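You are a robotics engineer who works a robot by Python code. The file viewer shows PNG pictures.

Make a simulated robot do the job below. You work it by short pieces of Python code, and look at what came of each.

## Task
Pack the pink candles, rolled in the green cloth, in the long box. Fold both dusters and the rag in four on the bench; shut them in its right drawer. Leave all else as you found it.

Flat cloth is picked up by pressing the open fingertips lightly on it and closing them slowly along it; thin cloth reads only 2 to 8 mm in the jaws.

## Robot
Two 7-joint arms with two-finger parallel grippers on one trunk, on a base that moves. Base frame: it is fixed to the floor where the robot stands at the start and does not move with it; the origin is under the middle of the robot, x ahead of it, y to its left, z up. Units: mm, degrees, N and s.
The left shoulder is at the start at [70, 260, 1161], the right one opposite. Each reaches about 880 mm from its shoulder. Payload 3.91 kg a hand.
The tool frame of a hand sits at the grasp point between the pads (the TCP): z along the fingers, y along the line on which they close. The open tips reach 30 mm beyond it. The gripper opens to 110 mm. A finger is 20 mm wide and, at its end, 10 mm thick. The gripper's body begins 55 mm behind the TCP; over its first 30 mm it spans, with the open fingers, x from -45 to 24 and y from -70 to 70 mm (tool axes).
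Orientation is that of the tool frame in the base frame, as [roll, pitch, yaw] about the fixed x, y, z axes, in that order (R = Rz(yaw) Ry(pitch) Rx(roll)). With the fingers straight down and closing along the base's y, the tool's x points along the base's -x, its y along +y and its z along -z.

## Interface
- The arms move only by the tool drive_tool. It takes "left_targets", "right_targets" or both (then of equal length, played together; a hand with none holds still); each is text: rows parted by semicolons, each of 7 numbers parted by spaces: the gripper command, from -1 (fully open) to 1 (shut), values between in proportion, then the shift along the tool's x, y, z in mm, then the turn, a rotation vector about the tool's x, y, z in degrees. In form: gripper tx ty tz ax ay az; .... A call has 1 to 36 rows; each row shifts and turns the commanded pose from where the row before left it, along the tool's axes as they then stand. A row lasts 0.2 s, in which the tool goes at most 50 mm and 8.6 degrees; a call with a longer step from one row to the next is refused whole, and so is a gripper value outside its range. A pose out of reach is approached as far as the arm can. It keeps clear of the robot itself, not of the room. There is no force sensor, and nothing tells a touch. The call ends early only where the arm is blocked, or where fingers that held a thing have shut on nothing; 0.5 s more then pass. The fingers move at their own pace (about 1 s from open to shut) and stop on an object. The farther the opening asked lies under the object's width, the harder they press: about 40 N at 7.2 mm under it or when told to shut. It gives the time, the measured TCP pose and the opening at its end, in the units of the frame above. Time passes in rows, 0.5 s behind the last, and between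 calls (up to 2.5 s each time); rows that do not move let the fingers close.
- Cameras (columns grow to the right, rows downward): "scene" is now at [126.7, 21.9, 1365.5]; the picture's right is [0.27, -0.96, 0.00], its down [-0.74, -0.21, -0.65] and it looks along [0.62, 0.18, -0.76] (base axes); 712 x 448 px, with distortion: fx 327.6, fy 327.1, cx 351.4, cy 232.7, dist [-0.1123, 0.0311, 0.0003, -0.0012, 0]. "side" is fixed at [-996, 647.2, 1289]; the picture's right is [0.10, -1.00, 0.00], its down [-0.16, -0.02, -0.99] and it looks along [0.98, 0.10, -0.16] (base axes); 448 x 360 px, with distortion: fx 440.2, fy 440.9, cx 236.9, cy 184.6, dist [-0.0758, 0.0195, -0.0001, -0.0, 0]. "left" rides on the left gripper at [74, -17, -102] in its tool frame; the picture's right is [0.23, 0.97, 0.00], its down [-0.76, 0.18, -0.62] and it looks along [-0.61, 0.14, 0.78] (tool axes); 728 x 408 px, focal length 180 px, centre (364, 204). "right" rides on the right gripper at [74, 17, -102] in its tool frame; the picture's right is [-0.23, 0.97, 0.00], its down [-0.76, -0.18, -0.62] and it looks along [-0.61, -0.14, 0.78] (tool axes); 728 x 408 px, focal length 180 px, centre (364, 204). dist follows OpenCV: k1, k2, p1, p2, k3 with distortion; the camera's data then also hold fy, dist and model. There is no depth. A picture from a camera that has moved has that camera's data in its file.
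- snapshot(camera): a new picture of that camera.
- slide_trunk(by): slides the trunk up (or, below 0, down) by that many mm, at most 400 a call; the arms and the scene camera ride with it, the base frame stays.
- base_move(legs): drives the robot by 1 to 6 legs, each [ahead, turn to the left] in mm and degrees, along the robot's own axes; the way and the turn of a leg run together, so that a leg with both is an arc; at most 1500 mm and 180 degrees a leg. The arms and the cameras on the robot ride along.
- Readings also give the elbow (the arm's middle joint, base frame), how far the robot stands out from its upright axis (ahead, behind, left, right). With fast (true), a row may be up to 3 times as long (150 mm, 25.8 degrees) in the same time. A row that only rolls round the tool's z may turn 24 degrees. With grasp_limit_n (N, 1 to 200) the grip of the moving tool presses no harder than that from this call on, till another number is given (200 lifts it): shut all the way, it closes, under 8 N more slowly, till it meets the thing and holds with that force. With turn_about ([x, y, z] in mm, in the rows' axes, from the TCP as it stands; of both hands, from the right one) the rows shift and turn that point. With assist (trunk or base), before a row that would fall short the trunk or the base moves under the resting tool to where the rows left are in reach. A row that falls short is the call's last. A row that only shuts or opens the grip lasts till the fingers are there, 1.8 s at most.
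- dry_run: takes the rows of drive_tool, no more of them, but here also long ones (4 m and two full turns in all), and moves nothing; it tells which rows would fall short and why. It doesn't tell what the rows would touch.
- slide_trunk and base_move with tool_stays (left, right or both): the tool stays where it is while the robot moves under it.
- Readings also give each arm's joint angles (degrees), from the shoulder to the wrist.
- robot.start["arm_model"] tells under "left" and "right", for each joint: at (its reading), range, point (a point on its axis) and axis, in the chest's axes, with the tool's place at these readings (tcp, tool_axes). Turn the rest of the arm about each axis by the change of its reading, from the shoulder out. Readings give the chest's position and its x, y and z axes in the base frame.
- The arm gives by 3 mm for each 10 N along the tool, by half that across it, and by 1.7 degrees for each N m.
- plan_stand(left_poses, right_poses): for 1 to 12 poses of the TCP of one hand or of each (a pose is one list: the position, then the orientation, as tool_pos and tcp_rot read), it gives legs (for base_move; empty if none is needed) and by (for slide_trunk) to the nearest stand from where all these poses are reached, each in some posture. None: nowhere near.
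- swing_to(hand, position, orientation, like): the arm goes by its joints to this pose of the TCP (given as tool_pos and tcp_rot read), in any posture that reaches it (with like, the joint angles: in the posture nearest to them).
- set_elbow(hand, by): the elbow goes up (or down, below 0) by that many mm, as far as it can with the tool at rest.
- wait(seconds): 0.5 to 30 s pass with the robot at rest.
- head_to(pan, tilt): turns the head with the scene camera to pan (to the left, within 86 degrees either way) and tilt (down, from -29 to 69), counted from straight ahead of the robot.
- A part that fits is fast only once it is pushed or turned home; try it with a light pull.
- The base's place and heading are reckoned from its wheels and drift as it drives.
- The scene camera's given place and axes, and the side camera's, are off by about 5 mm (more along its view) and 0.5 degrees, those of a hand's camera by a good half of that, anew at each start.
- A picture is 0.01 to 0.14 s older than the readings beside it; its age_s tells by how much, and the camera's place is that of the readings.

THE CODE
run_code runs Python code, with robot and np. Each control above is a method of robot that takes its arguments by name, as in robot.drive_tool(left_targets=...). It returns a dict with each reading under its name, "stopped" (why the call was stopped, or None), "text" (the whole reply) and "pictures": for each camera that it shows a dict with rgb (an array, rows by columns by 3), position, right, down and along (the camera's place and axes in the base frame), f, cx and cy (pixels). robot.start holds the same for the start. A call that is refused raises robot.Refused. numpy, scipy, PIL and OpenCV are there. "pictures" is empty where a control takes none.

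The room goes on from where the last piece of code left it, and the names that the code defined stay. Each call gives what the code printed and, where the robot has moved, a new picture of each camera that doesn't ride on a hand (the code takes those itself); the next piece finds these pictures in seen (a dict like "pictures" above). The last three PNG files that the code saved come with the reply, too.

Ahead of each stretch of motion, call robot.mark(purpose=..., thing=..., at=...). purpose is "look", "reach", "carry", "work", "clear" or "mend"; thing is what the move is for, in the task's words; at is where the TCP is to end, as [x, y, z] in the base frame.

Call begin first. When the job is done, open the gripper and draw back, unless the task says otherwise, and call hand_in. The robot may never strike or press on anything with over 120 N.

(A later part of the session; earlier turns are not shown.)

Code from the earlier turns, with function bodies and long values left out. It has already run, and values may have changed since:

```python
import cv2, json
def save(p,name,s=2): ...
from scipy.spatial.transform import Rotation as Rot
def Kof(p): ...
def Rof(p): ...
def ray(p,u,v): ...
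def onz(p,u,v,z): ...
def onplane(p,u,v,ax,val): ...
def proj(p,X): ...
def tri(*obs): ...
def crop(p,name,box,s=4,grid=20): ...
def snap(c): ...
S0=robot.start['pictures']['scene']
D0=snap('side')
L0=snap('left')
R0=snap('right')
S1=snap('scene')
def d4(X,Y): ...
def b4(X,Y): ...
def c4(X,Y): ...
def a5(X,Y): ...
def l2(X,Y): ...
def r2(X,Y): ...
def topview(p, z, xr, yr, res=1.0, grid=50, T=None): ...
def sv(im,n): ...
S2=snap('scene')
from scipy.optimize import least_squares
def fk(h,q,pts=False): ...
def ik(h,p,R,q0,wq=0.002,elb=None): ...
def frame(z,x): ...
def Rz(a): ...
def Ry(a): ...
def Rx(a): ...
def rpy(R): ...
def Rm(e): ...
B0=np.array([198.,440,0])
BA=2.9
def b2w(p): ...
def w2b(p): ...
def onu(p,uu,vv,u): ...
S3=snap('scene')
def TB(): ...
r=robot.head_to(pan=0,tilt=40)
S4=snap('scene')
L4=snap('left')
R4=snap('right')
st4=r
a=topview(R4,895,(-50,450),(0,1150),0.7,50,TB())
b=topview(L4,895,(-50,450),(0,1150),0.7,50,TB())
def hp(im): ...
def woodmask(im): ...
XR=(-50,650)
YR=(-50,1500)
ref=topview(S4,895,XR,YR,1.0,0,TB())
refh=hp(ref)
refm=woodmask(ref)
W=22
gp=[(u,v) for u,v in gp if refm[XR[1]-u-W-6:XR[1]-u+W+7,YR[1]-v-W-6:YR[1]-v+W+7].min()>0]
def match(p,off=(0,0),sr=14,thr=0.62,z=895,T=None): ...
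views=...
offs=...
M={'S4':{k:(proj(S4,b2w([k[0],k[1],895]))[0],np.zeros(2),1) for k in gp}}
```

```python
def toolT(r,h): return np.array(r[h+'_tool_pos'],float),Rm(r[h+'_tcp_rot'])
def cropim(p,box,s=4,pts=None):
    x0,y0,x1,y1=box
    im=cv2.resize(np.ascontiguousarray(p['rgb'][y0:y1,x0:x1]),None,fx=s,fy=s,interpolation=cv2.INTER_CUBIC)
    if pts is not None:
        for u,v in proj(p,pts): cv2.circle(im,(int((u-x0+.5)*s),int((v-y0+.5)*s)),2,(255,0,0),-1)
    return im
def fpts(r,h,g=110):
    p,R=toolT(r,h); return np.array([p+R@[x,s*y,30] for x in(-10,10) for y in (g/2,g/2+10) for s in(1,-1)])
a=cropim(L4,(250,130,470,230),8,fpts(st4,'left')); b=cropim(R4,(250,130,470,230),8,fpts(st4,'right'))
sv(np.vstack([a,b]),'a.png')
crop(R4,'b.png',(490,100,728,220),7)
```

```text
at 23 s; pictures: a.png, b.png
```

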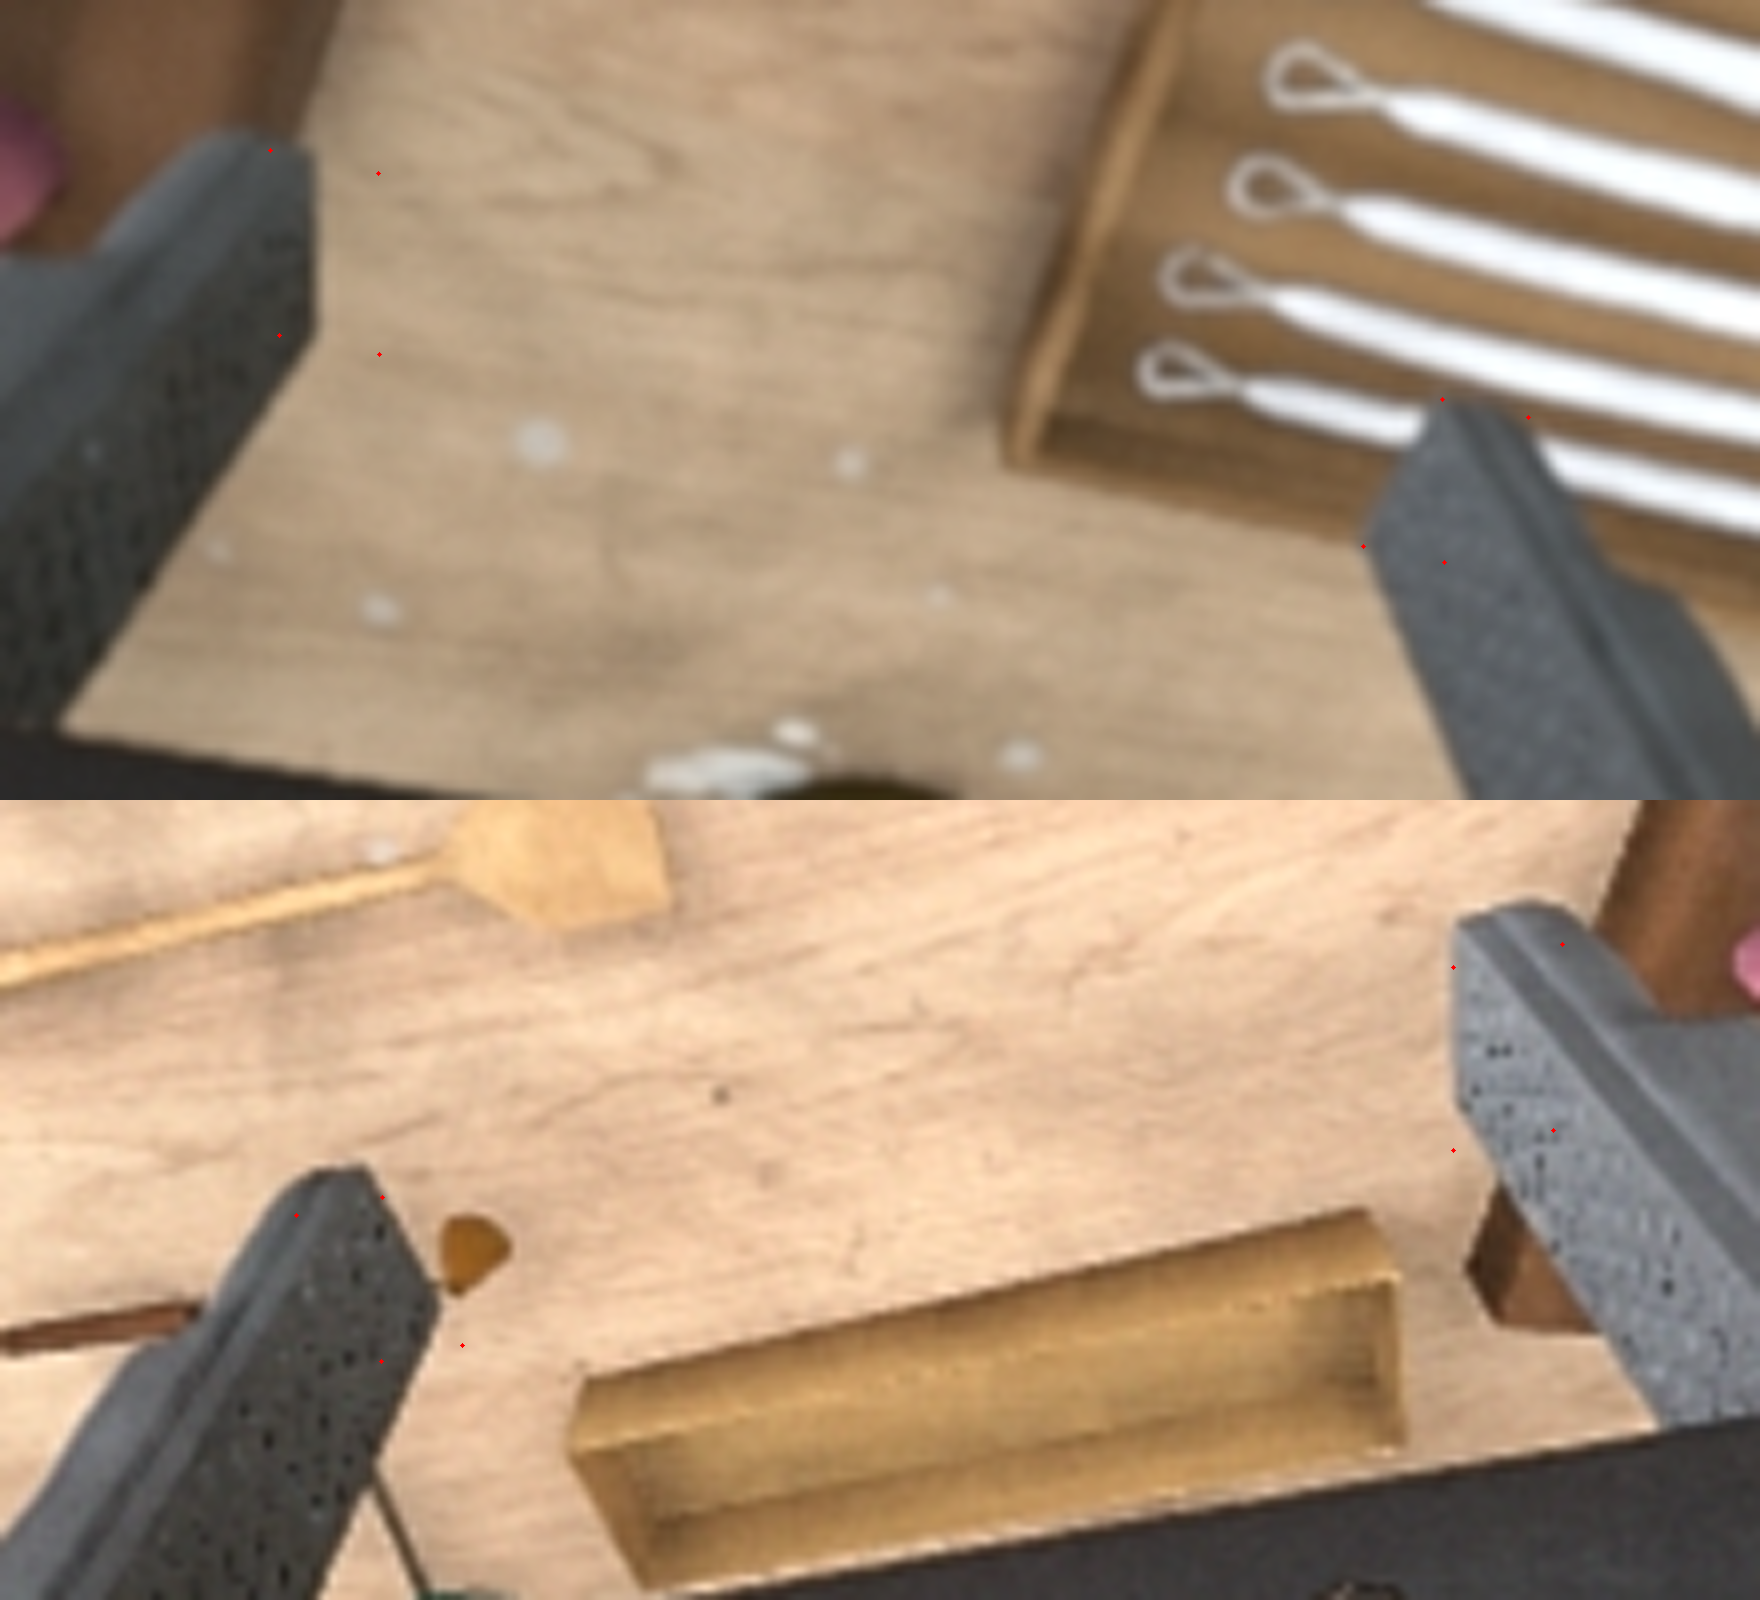

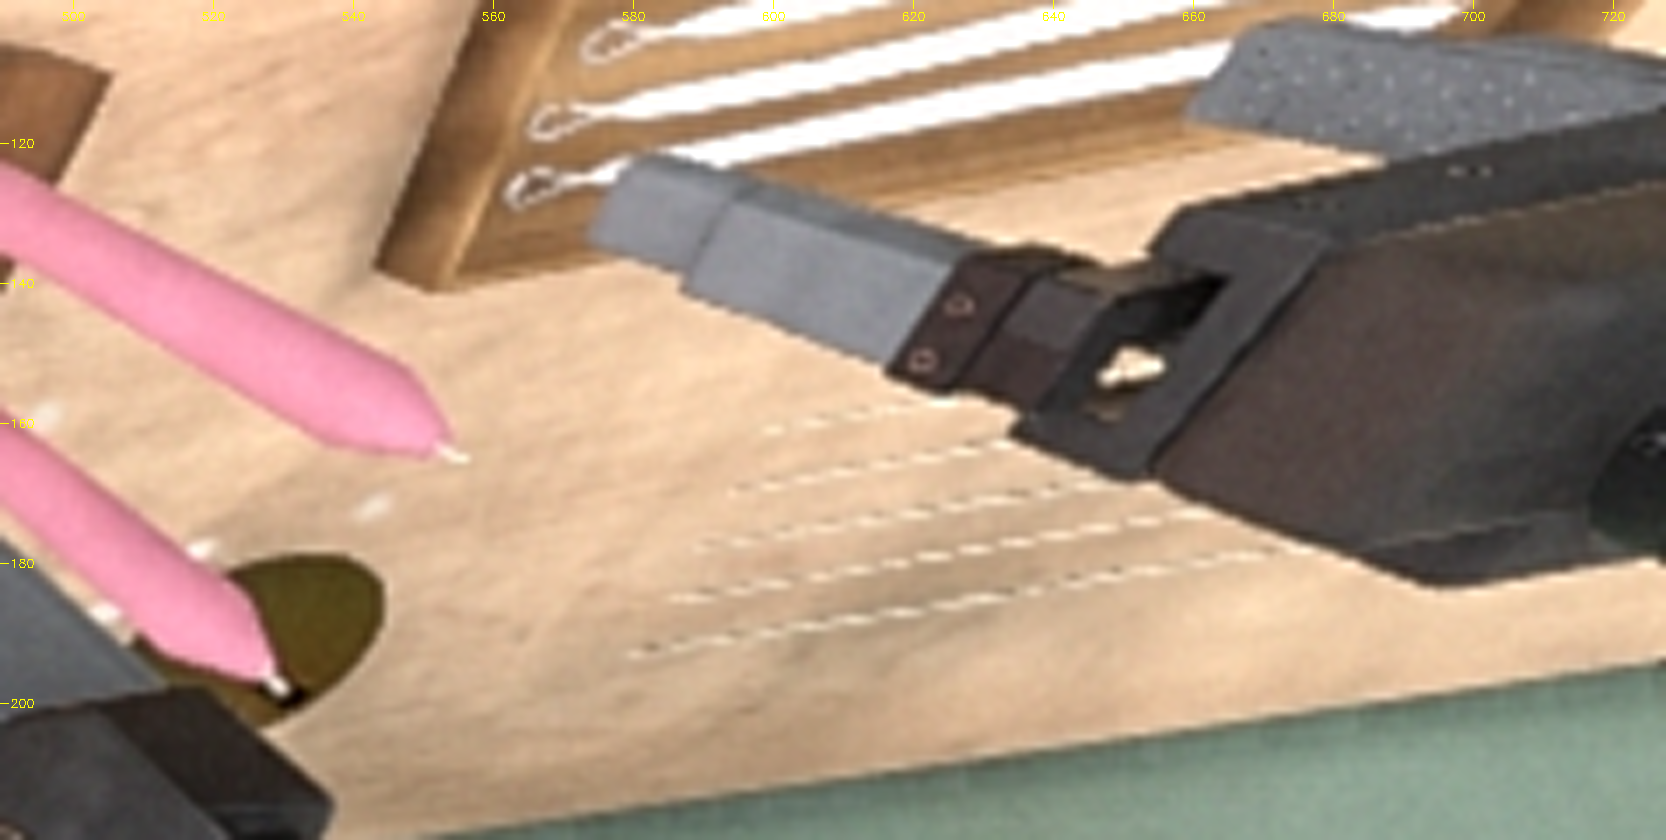

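```python
def cp(p,X,Y,s,ox,oy): return np.array([ox+X/s-.5,oy+Y/s-.5])
def tp(r,h,x,y,z=30):
    p,R=toolT(r,h); return p+R@np.array([x,y,z])
known=[] # view, uv, X, sigma
for k,h,lst in (('L4','left',[(10,-55,314,155),(-10,-55,318,335),(10,55,1440,400),(-10,55,1362,538)]),('R4','right',[(10,-55,365,367),(-10,-55,441,510),(10,55,1456,121),(-10,55,1457,305)])):
    for x,y,X,Y in lst: known.append((k,cp(0,X,Y,8,250,130),tp(st4,h,x,y),0.5))
for x,y,X,Y in [(10,55,398,1045),(10,-55,1172,1038),(-10,-55,1145,935)]: known.append(('S4',cp(0,X,Y,8,300,160),tp(st4,'right',x,y),1.0))
for x,y,X,Y in [(10,55,312,838),(-10,55,347,783),(10,-55,722,845)]: known.append(('S4',cp(0,X,Y,7,80,190),tp(st4,'left',x,y),1.0))
for x,y,X,Y in [(10,55,1240,35),(-10,55,1185,122)]: known.append(('R4',cp(0,X,Y,7,490,100),tp(st4,'left',x,y),1.2))
free={'w1':[('S4',cp(0,1004,592,7,80,190)),('R4',cp(0,467,460,7,490,100)),('L4',cp(0,72,441,2,0,0))],
      'w2':[('S4',cp(0,1134,424,7,80,190)),('R4',cp(0,288,693,7,490,100)),('L4',cp(0,163,562,2,0,0))],
      'w3':[('S4',cp(0,1248,283,7,80,190)),('L4',cp(0,212,628,2,0,0))]}
def corr(p,m,odo=None):
    q=dict(p); R=Rof(p); U,_,Vt=np.linalg.svd(R); R=U@Vt
    pos=np.array(p['position'])+R.T@m[:3]; Rn=Rot.from_rotvec(np.radians(m[3:6])).as_matrix()@R
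    if odo is not None:
        Z=Rz(odo[2]); pos=Z@pos+[odo[0],odo[1],0]; Rn=Rn@Z.T
    q['position']=pos; q['right'],q['down'],q['along']=Rn; return q
def rays(p,uv):
    K,d=Kof(p); xy=cv2.undistortPointsIter(np.array(uv,float).reshape(-1,1,2),K,d,None,None,(3,50,1e-9)).reshape(-1,2)
    return np.c_[xy,np.ones(len(xy))]@Rof(p)
def onzs(p,uv,z):
    w=rays(p,uv); o=np.array(p['position']); return o+w*((z-o[2])/w[:,2])[:,None]
def BAfit(x0=None):
    stands=sorted({v[2] for v in views.values()}-{4}); fn=list(free); vn=list(views)
    def unpack(x):
        m={'scene':x[0:6],'left':x[6:12],'right':x[12:18]}; h=x[18]; i=19
        od={4:None}
        for s in stands: od[s]=x[i:i+3]; i+=3
        F={n:x[i+3*j:i+3*j+3] for j,n in enumerate(fn)}; i+=3*len(fn)
        E={n:x[i+6*j:i+6*j+6] for j,n in enumerate(vn)}
        return m,h,od,F,E
    def f(x):
        m,h,od,F,E=unpack(x); C={k:corr(v[0],m[v[1]]+E[k],od[v[2]]) for k,v in views.items()}; e=[]
        for k,mm in M.items():
            if k=='S4' or len(mm)<8: continue
            ks=list(mm); P=onzs(C['S4'],[M['S4'][g][0] for g in ks],h)
            e.append(((proj(C[k],P)-np.array([mm[g][0] for g in ks]))/0.6).ravel())
        for k,uv,X,s in known: e.append((proj(C[k],X)[0]-uv)/s)
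        for n in fn:
            for k,uv in free[n]: e.append((proj(C[k],F[n])[0]-uv)/0.7)
        for c,(a,b) in (('scene',(5,.5)),('left',(3,.3)),('right',(3,.3))): e.append(m[c]/np.array([a]*3+[b]*3))
        for s in stands: e.append(od[s]/[30,30,1.5])
        for k in vn: e.append(E[k]/np.array([.6]*3+[.1]*3))
        return np.concatenate(e)
    x=np.concatenate([np.zeros(18),[895],np.zeros(3*len(stands))]+[tri(*[(views[k][0],*uv) for k,uv in free[n]])[0] for n in fn]+[np.zeros(6*len(vn))])
    s=least_squares(f,x,loss='soft_l1',x_scale='jac'); J=s.jac; cov=np.linalg.inv(J.T@J)
    m,h,od,F,E=unpack(s.x); print('rms',np.sqrt(np.mean(s.fun**2)),'h %.1f +- %.1f'%(h,np.sqrt(cov[18,18])))
    with np.printoptions(precision=2): print(m,od,F)
    C={k:corr(v[0],m[v[1]]+E[k],od[v[2]]) for k,v in views.items()}
    print('known res',np.array([proj(C[k],X)[0]-uv for k,uv,X,s in known]).round(1).tolist())
    return m,h,od,F,C
MNT,HB,OD,FP,CV=BAfit()
```

```text
rms 0.5192264915543974 h 876.5 +- 0.8
{'scene': array([ 4.1 ,  1.7 , -8.19,  0.36, -0.53, -0.33]), 'left': array([ 1.87, -0.6 ,  7.48,  0.08, -0.39,  0.19]), 'right': array([ 0.98,  3.05,  2.3 ,  0.2 ,  0.05, -0.31])} {4: None, 0: array([-2.81, -8.92, -0.01]), 3: array([-3.53, -8.6 ,  0.16])} {'w1': array([ 342.48, 1300.5 , 1132.45]), 'w2': array([ 400.53, 1285.74, 1132.51]), 'w3': array([ 458.55, 1270.19, 1132.07])}
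known res [[0.1, -0.6], [0.2, 1.0], [-0.1, -0.5], [-0.7, 1.4], [-0.1, -0.7], [0.8, 0.5], [-0.6, -0.5], [-0.6, 0.2], [0.4, -0.3], [-1.0, -0.8], [-1.3, -0.8], [-0.2, 0.1], [-0.0, -0.9], [-1.2, 0.3], [2.4, -1.4], [0.2, -0.1]]
at 23 s; pictures: none, as the robot has not moved
```

```python
crop(S4,'a.png',(225,120,405,205),9); crop(S4,'b.png',(450,120,640,205),9)
sv(topview(CV['S4'],HB,(-50,650),(-50,1150),0.7,50,TB()),'c.png')
```

```text
at 23 s; pictures: a.png, b.png, c.png
```

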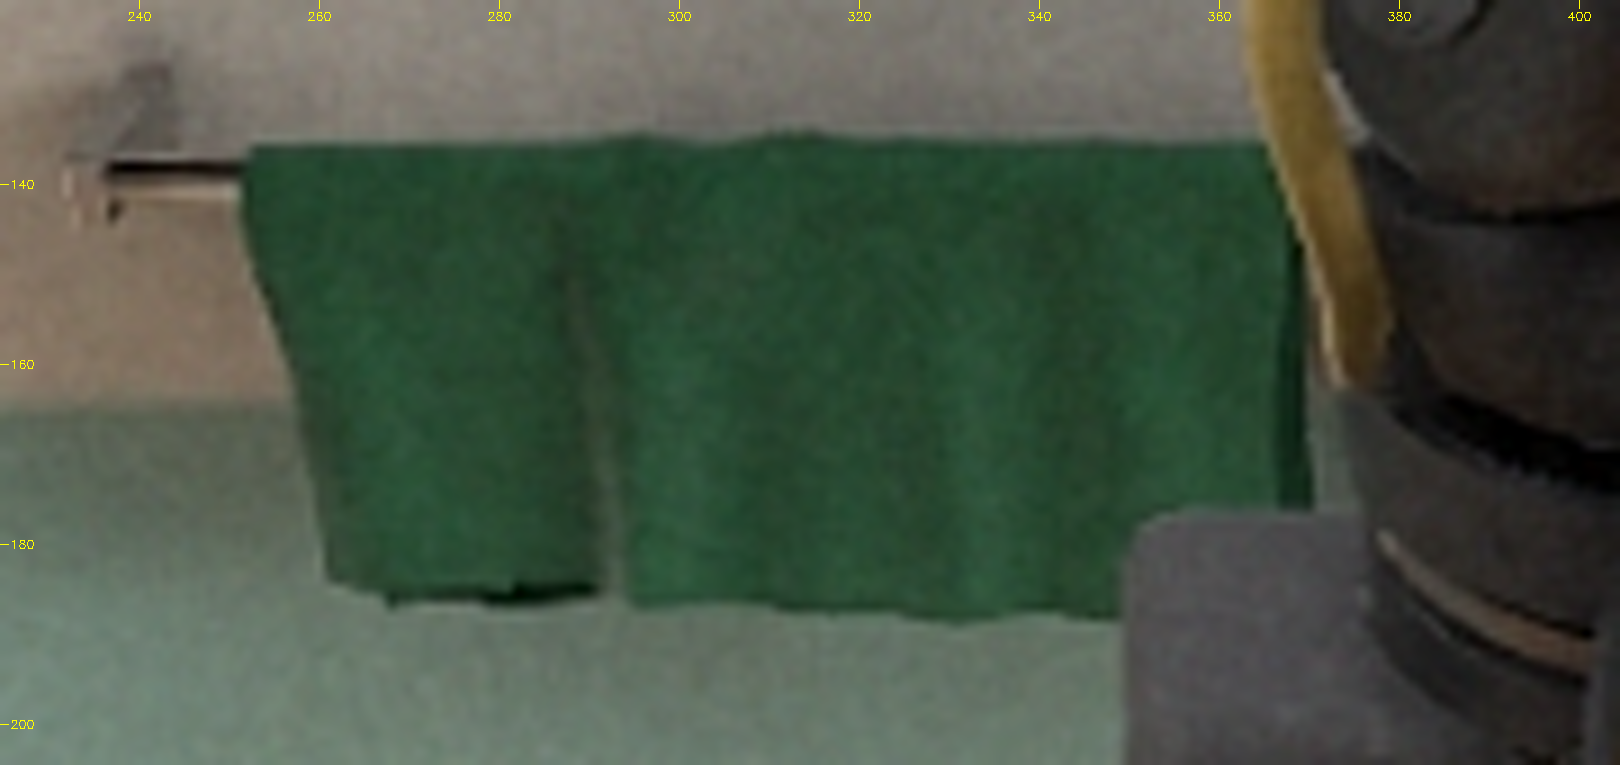

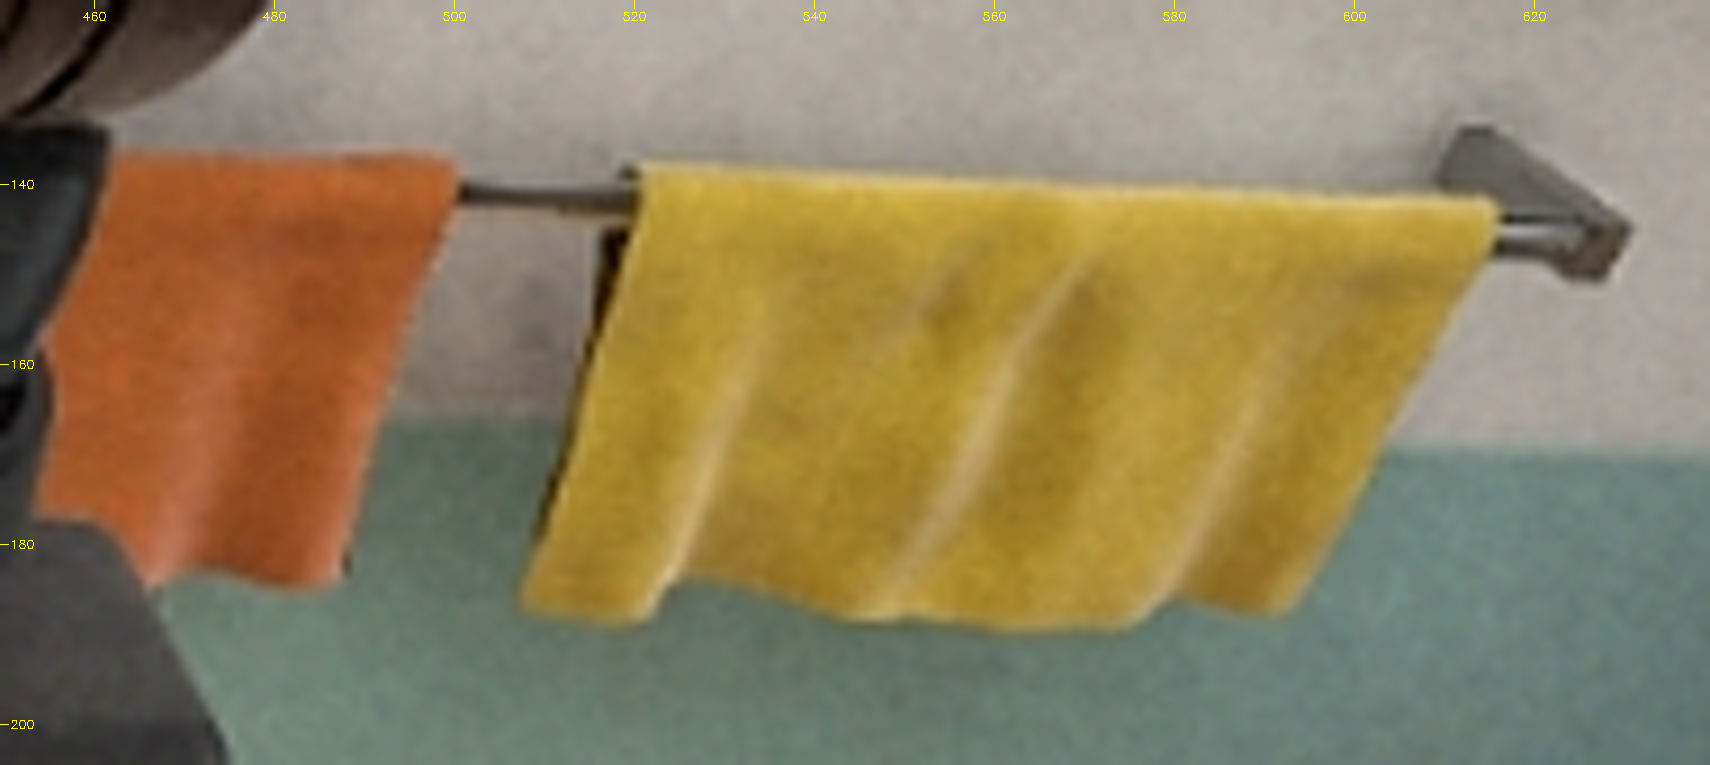

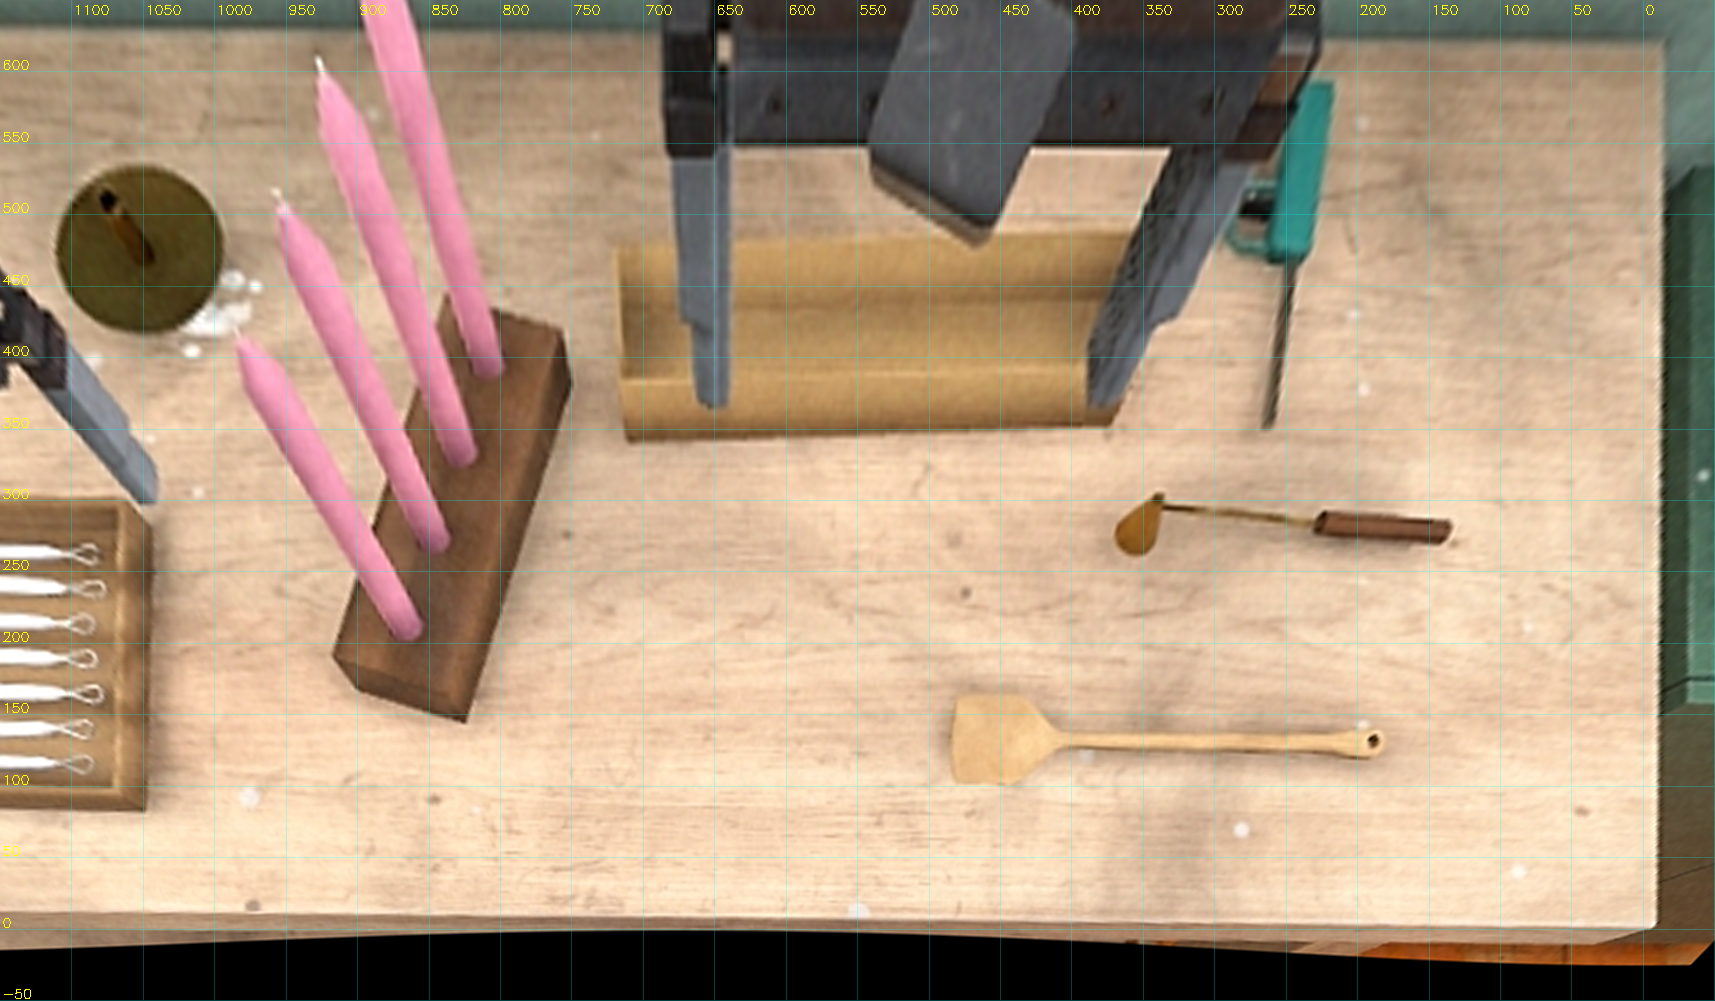

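```python
TB0=TB().copy()
def match(p,off=(0,0),sr=14,thr=0.62,z=895,T=None):
    T=TB0 if T is None else T
    im=topview(p,z,XR,YR,1.0,0,T); ih=hp(im); m=woodmask(im); out={}
    for u,v in gp:
        r0=XR[1]-u;c0=YR[1]-v; t=refh[r0-W:r0+W+1,c0-W:c0+W+1]
        r1=r0-off[0];c1=c0-off[1]
        if r1-W-sr<0 or c1-W-sr<0: continue
        s=ih[r1-W-sr:r1+W+sr+1,c1-W-sr:c1+W+sr+1]
        if s.shape!=(2*(W+sr)+1,)*2: continue
        cc=cv2.matchTemplate(s,t,cv2.TM_CCOEFF_NORMED); i,j=np.unravel_index(cc.argmax(),cc.shape)
        if cc[i,j]<thr or min(i,j)==0 or max(i,j)==2*sr: continue
        rr=r1-sr+i; c_=c1-sr+j
        if m[rr-W-4:rr+W+5,c_-W-4:c_+W+5].min()==0: continue
        di=0.5*(cc[i-1,j]-cc[i+1,j])/(cc[i-1,j]-2*cc[i,j]+cc[i+1,j]); dj=0.5*(cc[i,j-1]-cc[i,j+1])/(cc[i,j-1]-2*cc[i,j]+cc[i,j+1])
        P=np.array([XR[1]-rr-di,YR[1]-c_-dj,z]); out[(u,v)]=(proj(p,T[:3,:3]@P+T[:3,3])[0],P[:2]-[u,v],cc[i,j])
    return out
B0=b2w([2,-10,0]); BA=2.38; print(B0)
c4v=CV['S4']; c1v=CV['S1']
def B(X,Y): return (c1v,300+X/4-.5,60+Y/4-.5)
def Sb(X,Y): return (c4v,*cp(0,X,Y,9,450,120))
def Sa(X,Y): return (c4v,*cp(0,X,Y,9,225,120))
def trib(*o):
    X,e=tri(*o); return w2b(X).round(1),e
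pts={}
for n,o in dict(yTL=(B(630,283),Sb(640,163)),yTR=(B(1016,388),Sb(1497,203)),oTR=(B(587,266),Sb(452,158)),yBRf=(B(937,620),Sb(1290,612),(CV['S0'],977/4-.5,270/4-.5)),rodend=(B(1062,430),Sb(1597,250)),wallend=(B(1140,397),Sb(1487,127))).items():
    pts[n]=trib(*o); print(n,pts[n])
for n in FP: print(n,w2b(FP[n]))
# side camera by resection
def Z(u,v): return onz(c4v,u/2-.25,v/2-.25,HB)
P3=[Z(1369,861),Z(1097,455),Z(1058,804),Z(1253,822),Z(800,879),Z(643,595),Z(524,742),FP['w1'],FP['w2'],FP['w3'],b2w(pts['yTL'][0]),b2w(pts['oTR'][0]),b2w(pts['yBRf'][0])]
P2=[d4(*x)[1:] for x in [(1415,1028),(1302,832),(1005,992),(1272,1008),(630,1008),(538,885),(330,942),(305,624),(352,618),(399,610),(1085,515),(1030,513),(1343,652)]]
s=least_squares(lambda m:np.r_[(proj(corr(D0,m),P3)-P2).ravel()/0.5,m/[10,10,10,.6,.6,.6]],np.zeros(6),loss='soft_l1'); MD=s.x; print(MD,s.fun[:-6]*.5)
cD=corr(D0,MD)
def Dd(X,Y): return (cD,)+d4(X,Y)[1:]
print('gTL',trib(Dd(430,513),Sa(248,146)))
for n,o in dict(gBL=Sa(327,578),gTL=Sa(248,146),gR=Sa(1275,500),gRback=Sa(1313,500),gBm=Sa(1110,620),gBRd=Dd(708,658),gBRdback=Dd(720,642),gTRd=Dd(705,513),gBLd=Dd(455,650)).items(): print(n,onu(*o,530))
print('robot',w2b(st4['chest position']))
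```

```text
[200.5 430.1   0. ]
yTL (array([ 557.7,  232. , 1207.5]), [2.7, 2.7])
yTR (array([ 561.6,  -32.5, 1207.5]), [0.1, 0.1])
oTR (array([ 567.3,  281.5, 1205.6]), [0.2, 0.2])
yBRf (array([ 555. ,  -28.7, 1072.4]), [0.9, 0.1, 0.9])
rodend (array([ 554.5,  -65. , 1196.8]), [0.6, 0.6])
wallend (array([ 620.8,  -70.3, 1205.6]), [0.3, 0.3])
w1 [ 178.   863.7 1132.5]
w2 [ 235.4  846.6 1132.5]
w3 [ 292.7  828.6 1132.1]
[ 6.6  4.7 -4.5  0.6  0.1  0.3] [-0.6  0.  -0.4  0.  -0.2 -0.3  0.5  0.1  0.3 -0.1  0.1  0.4  0.8  0.8 -0.3 -0.2 -0.1 -0.5 -0.4 -0.  -0.4 -0.6  0.8  0.2  0.4  0.3]
gTL (array([ 567.6,  894. , 1203.1]), [1.1, 1.1])
gBL [ 530.  882. 1088.]
gTL [ 530.  881. 1220.]
gR [ 530.  612. 1114.]
gRback [ 530.  602. 1114.]
gBm [ 530.  658. 1074.]
gBRd [ 530.  603. 1062.]
gBRdback [ 530.  590. 1079.]
gTRd [ 530.  603. 1206.]
gBLd [ 530.  861. 1068.]
robot [-316.   651.5 1311. ]
at 23 s; pictures: none, as the robot has not moved
```

```python
ST=st4
def chest(r=None):
    r=r or ST; return np.array(r['chest position'],float),np.array(r['chest axes'],float).T
RB=lambda: Rz(BA)
def b2c(p,R,r=None,d=(0,0,0)):
    c,A=chest(r); return A.T@(b2w(p)-c-RB()@np.array(d,float)),A.T@RB()@R
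def cur(h,r=None):
    r=r or ST; return w2b(r[h+'_tool_pos']),RB().T@Rm(r[h+'_tcp_rot'])
def curq(h,r=None): return np.array((r or ST)[h+'_joint angles'],float)
def armpts(h,q,d=(0,0,0)):
    c,A=chest(); t,Rt,P,_=fk(h,q,True); return np.array([w2b(c+A@x)+d for x in list(P)+[t]])
SG={'left':1,'right':-1}
def Rrail(h,toe=45,pitch=0):
    s=SG[h]; return Rz(-s*toe)@Ry(pitch)@frame([1,0,0],[0,0,1])
for d in [(0,0,0),(0,0,-80),(0,0,-150),(35,0,0),(35,0,-60)]:
  for h,v in (('left',872),('right',618)):
   for toe,pitch in ((45,0),(45,15)):
    p,R=b2c([552,v,1085],Rrail(h,toe,pitch),d=d)
    q,e1,e2=ik(h,p,R,[70,26,-80,45,5,28,-105],elb=-100)
    print(d,h,pitch,q,round(e1,1),round(e2,1),armpts(h,q,d)[3])
```

```text
(0, 0, 0) left 0 [  70.1   11.   -74.    10.4   -0.    46.4 -112.8] 12.7 2.7 [ 107.4  959.9 1191. ]
(0, 0, 0) left 15 [ 75.7  11.1 -95.9  10.4  -0.   43.4 -96.8] 6.3 1.3 [ 114.7  959.4 1215. ]
(0, 0, 0) right 0 [  69.6   -2.7  -69.4   10.4   -0.    33.2 -119.4] 9.9 1.7 [ 113.1  443.6 1190. ]
(0, 0, 0) right 15 [ 75.7  -2.7 -97.1  10.5   0.   29.1 -94.5] 3.2 0.5 [ 120.3  445.2 1214.4]
(0, 0, -80) left 0 [ 76.2  13.3 -87.   13.9  10.   45.8 -94.3] 0.0 0.0 [ 114.6  973.8 1143.2]
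(0, 0, -80) left 15 [ 83.5  17.8 -93.5  24.7  -9.3  37.7 -98.8] 0.0 0.0 [ 116.5 1003.3 1187.6]
(0, 0, -80) right 0 [  73.8    5.   -70.9   27.8   -3.7   23.4 -114.9] 0.0 0.0 [ 124.3  393.1 1135.2]
(0, 0, -80) right 15 [  80.     4.1  -68.2   25.5  -24.2   15.7 -120. ] 0.0 0.0 [ 132.7  398.6 1176.7]
(0, 0, -150) left 0 [  80.3   20.7  -69.7   30.6  -14.6   35.  -113.5] 0.0 0.0 [ 109.9 1023.5 1110.4]
(0, 0, -150) left 15 [  89.3   19.1  -85.4   27.2  -22.9   34.7 -106.1] 0.0 0.0 [ 116.8 1011.8 1159.1]
(0, 0, -150) right 0 [  74.7    4.8  -42.2   32.7  -26.1   11.8 -138.3] 0.0 0.0 [ 128.5  385.9 1083.2]
(0, 0, -150) right 15 [  84.5    4.2  -56.6   26.2  -34.4    8.9 -126.6] 0.0 0.0 [ 136.2  395.2 1141.7]
(35, 0, 0) left 0 [ 68.2  20.4 -89.7  29.4  18.7  37.4 -94.5] 0.0 0.0 [ 123.4 1019.5 1175.3]
(35, 0, 0) left 15 [  73.    24.8  -80.1   39.6  -13.8   27.8 -112.3] 0.0 0.0 [ 126.2 1047.4 1212.3]
(35, 0, 0) right 0 [  72.5    5.6 -116.7   28.4   33.3   12.9  -74.6] 0.0 0.0 [ 149.6  387.1 1183.7]
(35, 0, 0) right 15 [  74.5   12.1  -88.7   43.9   -4.8   10.6 -102.5] 0.0 0.0 [ 155.5  347.9 1210.9]
(35, 0, -60) left 0 [ 72.9  27.2 -86.4  44.2   9.7  29.8 -98.5] 0.0 0.0 [ 119.4 1062.1 1150.1]
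(35, 0, -60) left 15 [  71.8   23.   -48.6   39.2  -41.2   15.5 -135.7] 0.0 0.0 [ 129.7 1043.4 1159.3]
(35, 0, -60) right 0 [ 74.6  13.9 -93.   47.4  13.8  11.2 -96.5] 0.0 0.0 [ 153.6  335.9 1150.1]
(35, 0, -60) right 15 [  72.7   12.9  -64.3   48.7  -23.2    2.9 -118.8] 0.0 0.0 [ 154.9  339.6 1152.6]
at 23 s; pictures: none, as the robot has not moved
```

```python
from scipy.spatial.transform import Slerp
from scipy.interpolate import PchipInterpolator
robot.mark(purpose='reach',thing='the green cloth',at=b2w([552,872,1085]).round().tolist())
ST=robot.base_move(legs=[[45,0]]); print(ST['stopped'],w2b(ST['chest position']),ST['robot x, y, heading'])
GAP={'left':110.,'right':110.}
def gcmd(g): return float(np.clip(1-2*g/110,-1,1))
def torows(h,seq,start=None):
    p,R=start or cur(h); out=[]
    for p1,R1,g in seq:
        t=R.T@(np.array(p1,float)-p); a=np.degrees(Rot.from_matrix(R.T@R1).as_rotvec())
        out.append('%.4f %.3f %.3f %.3f %.3f %.3f %.3f'%(gcmd(g),*t,*a)); p,R=np.array(p1,float),R1
    return '; '.join(out)
def Rytr(yaw,tilt,roll):
    # fingers point along heading yaw, tilt degrees below level; roll 0: camera on top / beyond; roll + = clockwise seen from the wrist
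    return Rz(yaw)@Ry(tilt)@frame([1,0,0],[0,0,1])@Rz(roll)
def curve(keys,n=400):
    # keys: list of (p,R,gap); smooth through them; successive turns under 180 degrees
    P=np.array([k[0] for k in keys],float); G=np.array([k[2] for k in keys],float); Rs=Rot.from_matrix([k[1] for k in keys])
    t=np.arange(len(keys)); s=np.linspace(0,len(keys)-1,n)
    return s,P,G,Rs
def plan(K,vmax=40,wmax=8.0,ease=True,smooth=True,nmin=1):
    # K: hand -> keys (same count); the first key is put in front from the present pose
    hs=list(K); K={h:[(*cur(h),GAP[h])]+list(K[h]) for h in hs}; n=len(K[hs[0]])
    dur=np.zeros(n-1)
    for h in hs:
        for i in range(n-1):
            a,b=K[h][i],K[h][i+1]
            dur[i]=max(dur[i],np.linalg.norm(np.array(b[0],float)-a[0])/vmax,np.degrees(Rot.from_matrix(a[1].T@b[1]).magnitude())/wmax,0.3)
    t=np.r_[0,np.cumsum(dur)]; s=np.linspace(0,t[-1],600); D={}; cost=np.zeros(599)
    for h in hs:
        P=np.array([k[0] for k in K[h]],float)
        Ps=PchipInterpolator(t,P)(s) if smooth and n>2 else np.stack([np.interp(s,t,P[:,j]) for j in range(3)],1)
        Rs=Slerp(t,Rot.from_matrix([k[1] for k in K[h]]))(s); G=np.interp(s,t,[k[2] for k in K[h]]); D[h]=(Ps,Rs,G)
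        cost=np.maximum(cost,np.maximum(np.linalg.norm(np.diff(Ps,axis=0),axis=1)/vmax,np.degrees((Rs[:-1].inv()*Rs[1:]).magnitude())/wmax))
    c=np.r_[0,np.cumsum(np.maximum(cost,1e-6))]; tot=c[-1]
    N=max(nmin,int(np.ceil(tot+(1.0 if ease and tot>2 else 0))))
    w=np.ones(N)
    if ease and N>3: w[0]=0.55; w[-1]=0.45
    cs=np.cumsum(w)/w.sum()*tot; idx=np.clip(np.round(np.interp(cs,c,np.arange(600))).astype(int),0,599); idx[-1]=599
    return {h:[(D[h][0][i],D[h][1][int(i)].as_matrix(),D[h][2][i]) for i in idx] for h in hs}
def brief(r):
    for h in('left','right'):
        p,R=cur(h,r); print(h,p,'z',(R[:,2]*100).round(),'x',(R[:,0]*100).round(),'gap',r[h+'_finger_gap'],'q',np.round(r[h+'_joint angles']),'elb',w2b(r[h+'_elbow']).round())
    print('t',r['time_s'],'stopped',r['stopped'],'chest',w2b(r['chest position']))
def dry(S):
    r=robot.dry_run(**{h+'_targets':torows(h,S[h]) for h in S}); print(len(next(iter(S.values()))),'rows:',r['text'][:900]); return r
def go(S,quiet=False,start=None,**kw):
    global ST
    n=len(next(iter(S.values()))); i=0
    while i<n:
        j=min(n,i+36)
        r=robot.drive_tool(**{h+'_targets':torows(h,S[h][i:j],(start or {}).get(h) if i==0 else None) for h in S},**kw); ST=r
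        for h in S: GAP[h]=S[h][j-1][2]
        i=j
        if r['stopped']: print('STOPPED',r['stopped']); break
    if not quiet: brief(r)
    return r
def sim(S,every=4):
    for h in S:
        q=curq(h)
        for i,(p,R,g) in enumerate(S[h]):
            pc,Rc=b2c(p,R); q,e1,e2=ik(h,pc,Rc,q,wq=0.01)
            if i%every==0 or i==len(S[h])-1 or e1>2:
                A=armpts(h,q); print(h,i,'tcp',p.round(),'q',q.round(),'elb',A[3].round(),'j5',A[4].round(),'err',round(e1,1))
K={'left':[([185,1010,1110],Rytr(0,85,-110),90),([260,1010,1115],Rytr(-10,65,-50),65),([360,985,1110],Rytr(-30,35,-15),45),([470,950,1100],Rytr(-45,10,0),36)],
   'right':[([130,570,1240],Rytr(0,85,110),90),([230,545,1190],Rytr(10,65,50),65),([350,530,1135],Rytr(30,35,15),45),([470,540,1100],Rytr(45,10,0),36)]}
S=plan(K,45,8.3); sim(S); dry(S);
```

```text
None [-267.3  652.9 1310.8] [-100.2, 1070.6, 3.1]
left 0 tcp [ 205. 1006. 1093.] q [ 117.   47. -122.  114.  -72.   12.  149.] elb [  50. 1175. 1422.] j5 [ 190.  999. 1359.] err 0.0
left 4 tcp [ 187. 1009. 1103.] q [ 121.   49. -123.  120.  -72.   10.  120.] elb [  35. 1185. 1432.] j5 [ 164. 1000. 1369.] err 0.0
left 8 tcp [ 185. 1010. 1110.] q [ 123.   50. -124.  123.  -71.    8.   88.] elb [  24. 1193. 1436.] j5 [ 152. 1006. 1375.] err 0.0
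left 12 tcp [ 206. 1010. 1113.] q [ 123.   51. -124.  125.  -68.   -2.   59.] elb [  21. 1196. 1435.] j5 [ 142. 1005. 1373.] err 0.0
left 16 tcp [ 250. 1010. 1115.] q [ 121.   54. -124.  121.  -61.   -8.   20.] elb [  14. 1206. 1421.] j5 [ 155. 1028. 1364.] err 0.0
left 20 tcp [ 296. 1004. 1114.] q [ 116.   59. -124.  118.  -43.  -18.  -20.] elb [  -4. 1229. 1388.] j5 [ 154. 1067. 1328.] err 0.0
left 24 tcp [ 357.  986. 1110.] q [ 106.   61. -123.  108.  -16.  -12.  -64.] elb [   0. 1233. 1350.] j5 [ 177. 1105. 1267.] err 0.0
left 28 tcp [ 457.  954. 1101.] q [  86.   49. -119.   77.   20.   14.  -87.] elb [  64. 1183. 1276.] j5 [ 256. 1118. 1158.] err 0.0
left 29 tcp [ 470.  950. 1100.] q [  84.   46. -117.   72.   23.   18.  -88.] elb [  75. 1170. 1264.] j5 [ 269. 1117. 1145.] err 0.0
right 0 tcp [ 115.  596. 1270.] q [ 136.   12. -100.  119.  -66.   38. -163.] elb [  75.  351. 1576.] j5 [  70.  578. 1521.] err 0.0
right 3 tcp [ 118.  586. 1260.] q [ 167.   -9. -147.  123.   -3.   39. -172.] elb [ -82.  473. 1665.] j5 [  61.  572. 1509.] err 9.5
right 4 tcp [ 120.  583. 1257.] q [ 168.  -12. -147.  124.   -1.   38. -172.] elb [ -95.  491. 1664.] j5 [  50.  583. 1505.] err 23.1
right 5 tcp [ 122.  579. 1253.] q [ 170.  -15. -147.  125.    2.   36. -172.] elb [-106.  511. 1661.] j5 [  41.  595. 1499.] err 36.1
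right 6 tcp [ 124.  576. 1249.] q [ 170.  -18. -147.  124.    3.   35. -172.] elb [-107.  526. 1656.] j5 [  41.  604. 1492.] err 47.1
right 7 tcp [ 127.  573. 1245.] q [ 170.  -20. -147.  124.    5.   35. -172.] elb [-108.  542. 1650.] j5 [  40.  615. 1484.] err 58.6
right 8 tcp [ 130.  570. 1240.] q [ 170.  -23. -147.  123.    6.   34. -172.] elb [-110.  558. 1642.] j5 [  39.  626. 1475.] err 70.1
right 9 tcp [ 134.  567. 1236.] q [ 128.   -3.  -87.  144.  -84.   13. -172.] elb [ 100.  450. 1545.] j5 [ -48.  599. 1441.] err 69.0
right 10 tcp [ 141.  564. 1231.] q [ 131.  -10.  -93.  144.  -84.    7. -172.] elb [  86.  493. 1548.] j5 [ -58.  620. 1414.] err 73.5
right 11 tcp [ 151.  561. 1225.] q [ 132.  -18. -102.  144.  -84.   -2. -172.] elb [  69.  541. 1542.] j5 [ -65.  638. 1376.] err 77.3
right 12 tcp [ 162.  558. 1220.] q [ 132.  -23. -112.  144.  -84.  -12. -172.] elb [  61.  572. 1528.] j5 [ -59.  642. 1340.] err 77.2
right 13 tcp [ 175.  555. 1214.] q [ 130.  -23. -121.  144.  -84.  -26. -172.] elb [  74.  570. 1514.] j5 [ -35.  629. 1315.] err 71.8
right 14 tcp [ 189.  552. 1208.] q [ 123.  -23. -147.  144.  -84.  -64. -172.] elb [ 104.  561. 1476.] j5 [  19.  574. 1259.] err 77.1
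right 15 tcp [ 203.  550. 1202.] q [ 124.  -23. -147.  144.  -84.  -65. -172.] elb [ 102.  561. 1480.] j5 [  19.  574. 1261.] err 63.3
right 16 tcp [ 218.  547. 1196.] q [ 125.  -23. -147.  144.  -84.  -66. -172.] elb [ 100.  561. 1484.] j5 [  20.  575. 1264.] err 51.5
right 17 tcp [ 231.  545. 1189.] q [ 126.  -23. -147.  144.  -84.  -67. -172.] elb [  97.  561. 1487.] j5 [  20.  575. 1267.] err 44.7
right 18 tcp [ 245.  542. 1182.] q [ 127.  -23. -147.  144.  -84.  -67. -172.] elb [  95.  561. 1492.] j5 [  21.  575. 1270.] err 40.7
right 19 tcp [ 260.  539. 1175.] q [ 127.  -23. -147.  144.  -84.  -67. -172.] elb [  92.  561. 1497.] j5 [  22.  575. 1274.] err 44.8
right 20 tcp [ 274.  537. 1168.] q [ 128.  -23. -147.  144.  -84.  -66. -172.] elb [  89.  561. 1501.] j5 [  22.  575. 1277.] err 55.1
right 21 tcp [ 291.  534. 1160.] q [ 129.  -23. -147.  144.  -84.  -66. -172.] elb [  86.  561. 1505.] j5 [  23.  575. 1280.] err 70.5
right 22 tcp [ 308.  532. 1152.] q [ 130.  -23. -147.  144.  -84.  -66. -172.] elb [  83.  561. 1509.] j5 [  23.  575. 1283.] err 88.8
right 23 tcp [ 326.  531. 1144.] q [ 131.  -23. -147.  144.  -84.  -66. -172.] elb [  81.  561. 1513.] j5 [  23.  575. 1286.] err 108.3
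right 24 tcp [ 347.  530. 1136.] q [ 132.  -23. -147.  144.  -84.  -66. -172.] elb [  78.  561. 1517.] j5 [  24.  575. 1289.] err 130.6
right 25 tcp [ 370.  530. 1128.] q [ 132.  -23. -147.  144.  -84.  -65. -172.] elb [  74.  561. 1521.] j5 [  24.  575. 1293.] err 154.2
right 26 tcp [ 395.  532. 1120.] q [ 133.  -23. -147.  144.  -84.  -64. -172.] elb [  71.  561. 1526.] j5 [  24.  575. 1297.] err 180.0
right 27 tcp [ 424.  535. 1112.] q [ 133.  -23. -147.  142.  -84.  -63. -172.] elb [  71.  561. 1525.] j5 [  32.  581. 1295.] err 202.3
right 28 tcp [ 456.  538. 1104.] q [ 132.  -23. -147.  136.  -84.  -62. -172.] elb [  77.  561. 1517.] j5 [  48.  595. 1288.] err 218.1
right 29 tcp [ 470.  540. 1100.] q [ 131.  -23. -147.  134.  -84.  -62. -172.] elb [  80.  561. 1513.] j5 [  56.  601. 1284.] err 224.8
30 rows: right hand would fall short: row 4, 5, 6, 7, 8, 9, 10, 11, 12, 13, 14, 15, 16, 17, 18, 19, 20, 21, 22, 23, 24, 25, 26, 27, 28, 29, 30 (row 4: joint 3, 7 at its end (1 is at the shoulder); short by 3.0 mm and 5.0 degrees; another posture of the arm reaches the last pose; with assist the robot looks for a place from which the rows are in reach)
at 24 s; pictures: scene, side
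```

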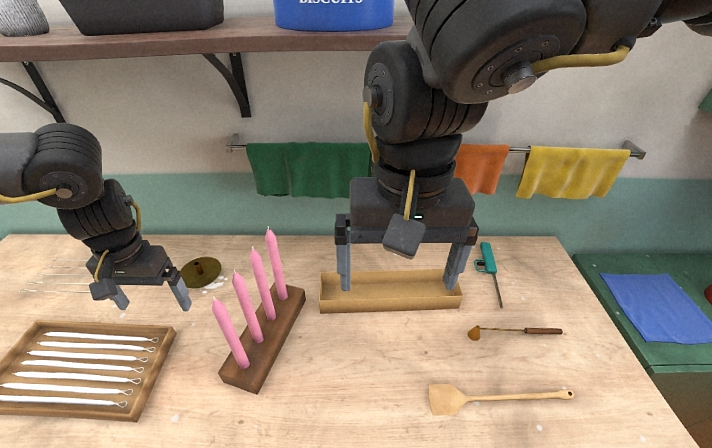

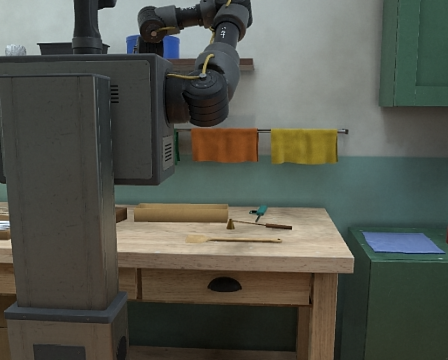

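```python
S5=snap('scene')
K['right']=[([140,575,1240],Rytr(0,85,-135),90),([235,550,1190],Rytr(15,65,-80),65),([350,530,1135],Rytr(33,35,-25),45),([470,540,1100],Rytr(45,10,0),36)]
S=plan(K,45,8.3); sim({'right':S['right']}); d=dry(S); print(d.keys())
```

```text
right 0 tcp [ 115.  596. 1270.] q [ 133.   12.  -96.  119.  -71.   38. -156.] elb [  87.  348. 1563.] j5 [  71.  578. 1521.] err 0.0
right 4 tcp [ 123.  586. 1257.] q [ 131.   14.  -96.  121.  -72.   33. -135.] elb [  93.  339. 1553.] j5 [  73.  568. 1510.] err 0.0
right 8 tcp [ 140.  575. 1240.] q [ 129.   14.  -98.  122.  -72.   28. -115.] elb [  99.  334. 1544.] j5 [  83.  562. 1495.] err 0.0
right 12 tcp [ 173.  564. 1220.] q [ 126.   18. -100.  125.  -71.   15.  -98.] elb [ 109.  309. 1524.] j5 [  95.  536. 1473.] err 0.0
right 16 tcp [ 224.  552. 1196.] q [ 122.   20. -103.  124.  -71.    0.  -84.] elb [ 122.  295. 1497.] j5 [ 123.  523. 1442.] err 0.0
right 20 tcp [ 277.  539. 1168.] q [ 112.   31. -104.  123.  -61.  -18.  -79.] elb [ 127.  231. 1432.] j5 [ 161.  459. 1392.] err 0.0
right 24 tcp [ 347.  530. 1136.] q [  96.   40. -101.  116.  -36.  -33.  -87.] elb [ 117.  178. 1337.] j5 [ 203.  393. 1302.] err 0.0
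right 28 tcp [ 456.  538. 1104.] q [  75.   38.  -96.   87.    4.   -7. -102.] elb [ 116.  192. 1227.] j5 [ 276.  349. 1161.] err 0.0
right 29 tcp [ 470.  540. 1100.] q [  74.   36.  -95.   82.    7.   -3. -101.] elb [ 120.  202. 1215.] j5 [ 287.  351. 1146.] err 0.0
30 rows: every row is in reach
dict_keys(['stopped', 'text', 'every row is in reach', 'pictures'])
at 24 s; pictures: scene, side
```

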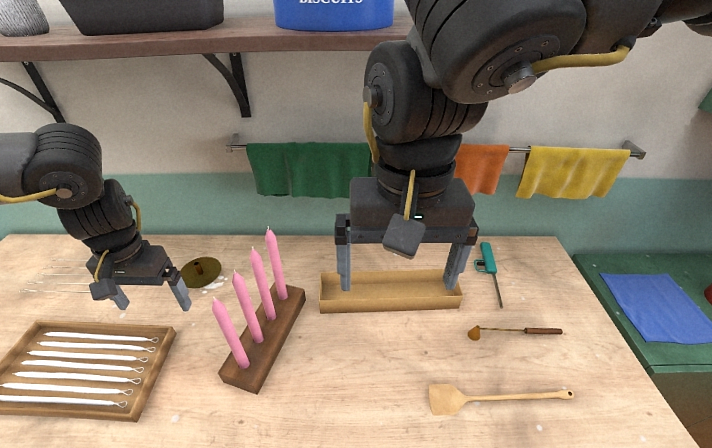

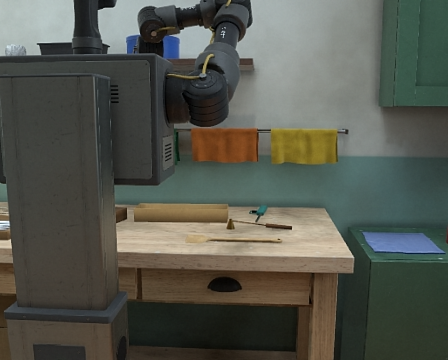

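```python
L5=snap('left'); R5=snap('right')
go(S)
def cs(c): return corr(snap(c),MNT[c]) if c in MNT else corr(snap(c),MD)
S6=snap('scene'); L6=snap('left'); R6=snap('right'); st6=ST
save(L6,'a.png',2); save(R6,'b.png',2); crop(S6,'c.png',(150,100,560,300),4)
```

```text
left [ 465.7  948.4 1102.6] z [ 70. -70. -17.] x [ 12. -13.  99.] gap 36.1 q [  82.   47. -114.   72.   20.   18.  -90.] elb [  67. 1172. 1261.]
right [ 466.7  538.8 1102.8] z [ 70.  69. -17.] x [12. 12. 99.] gap 36.5 q [ 76.  36. -98.  82.   9.  -4. -99.] elb [ 119.  201. 1225.]
t 30.9 stopped None chest [-271.4  651.6 1310.7]
at 31 s; pictures: scene, side, a.png, b.png, c.png
```

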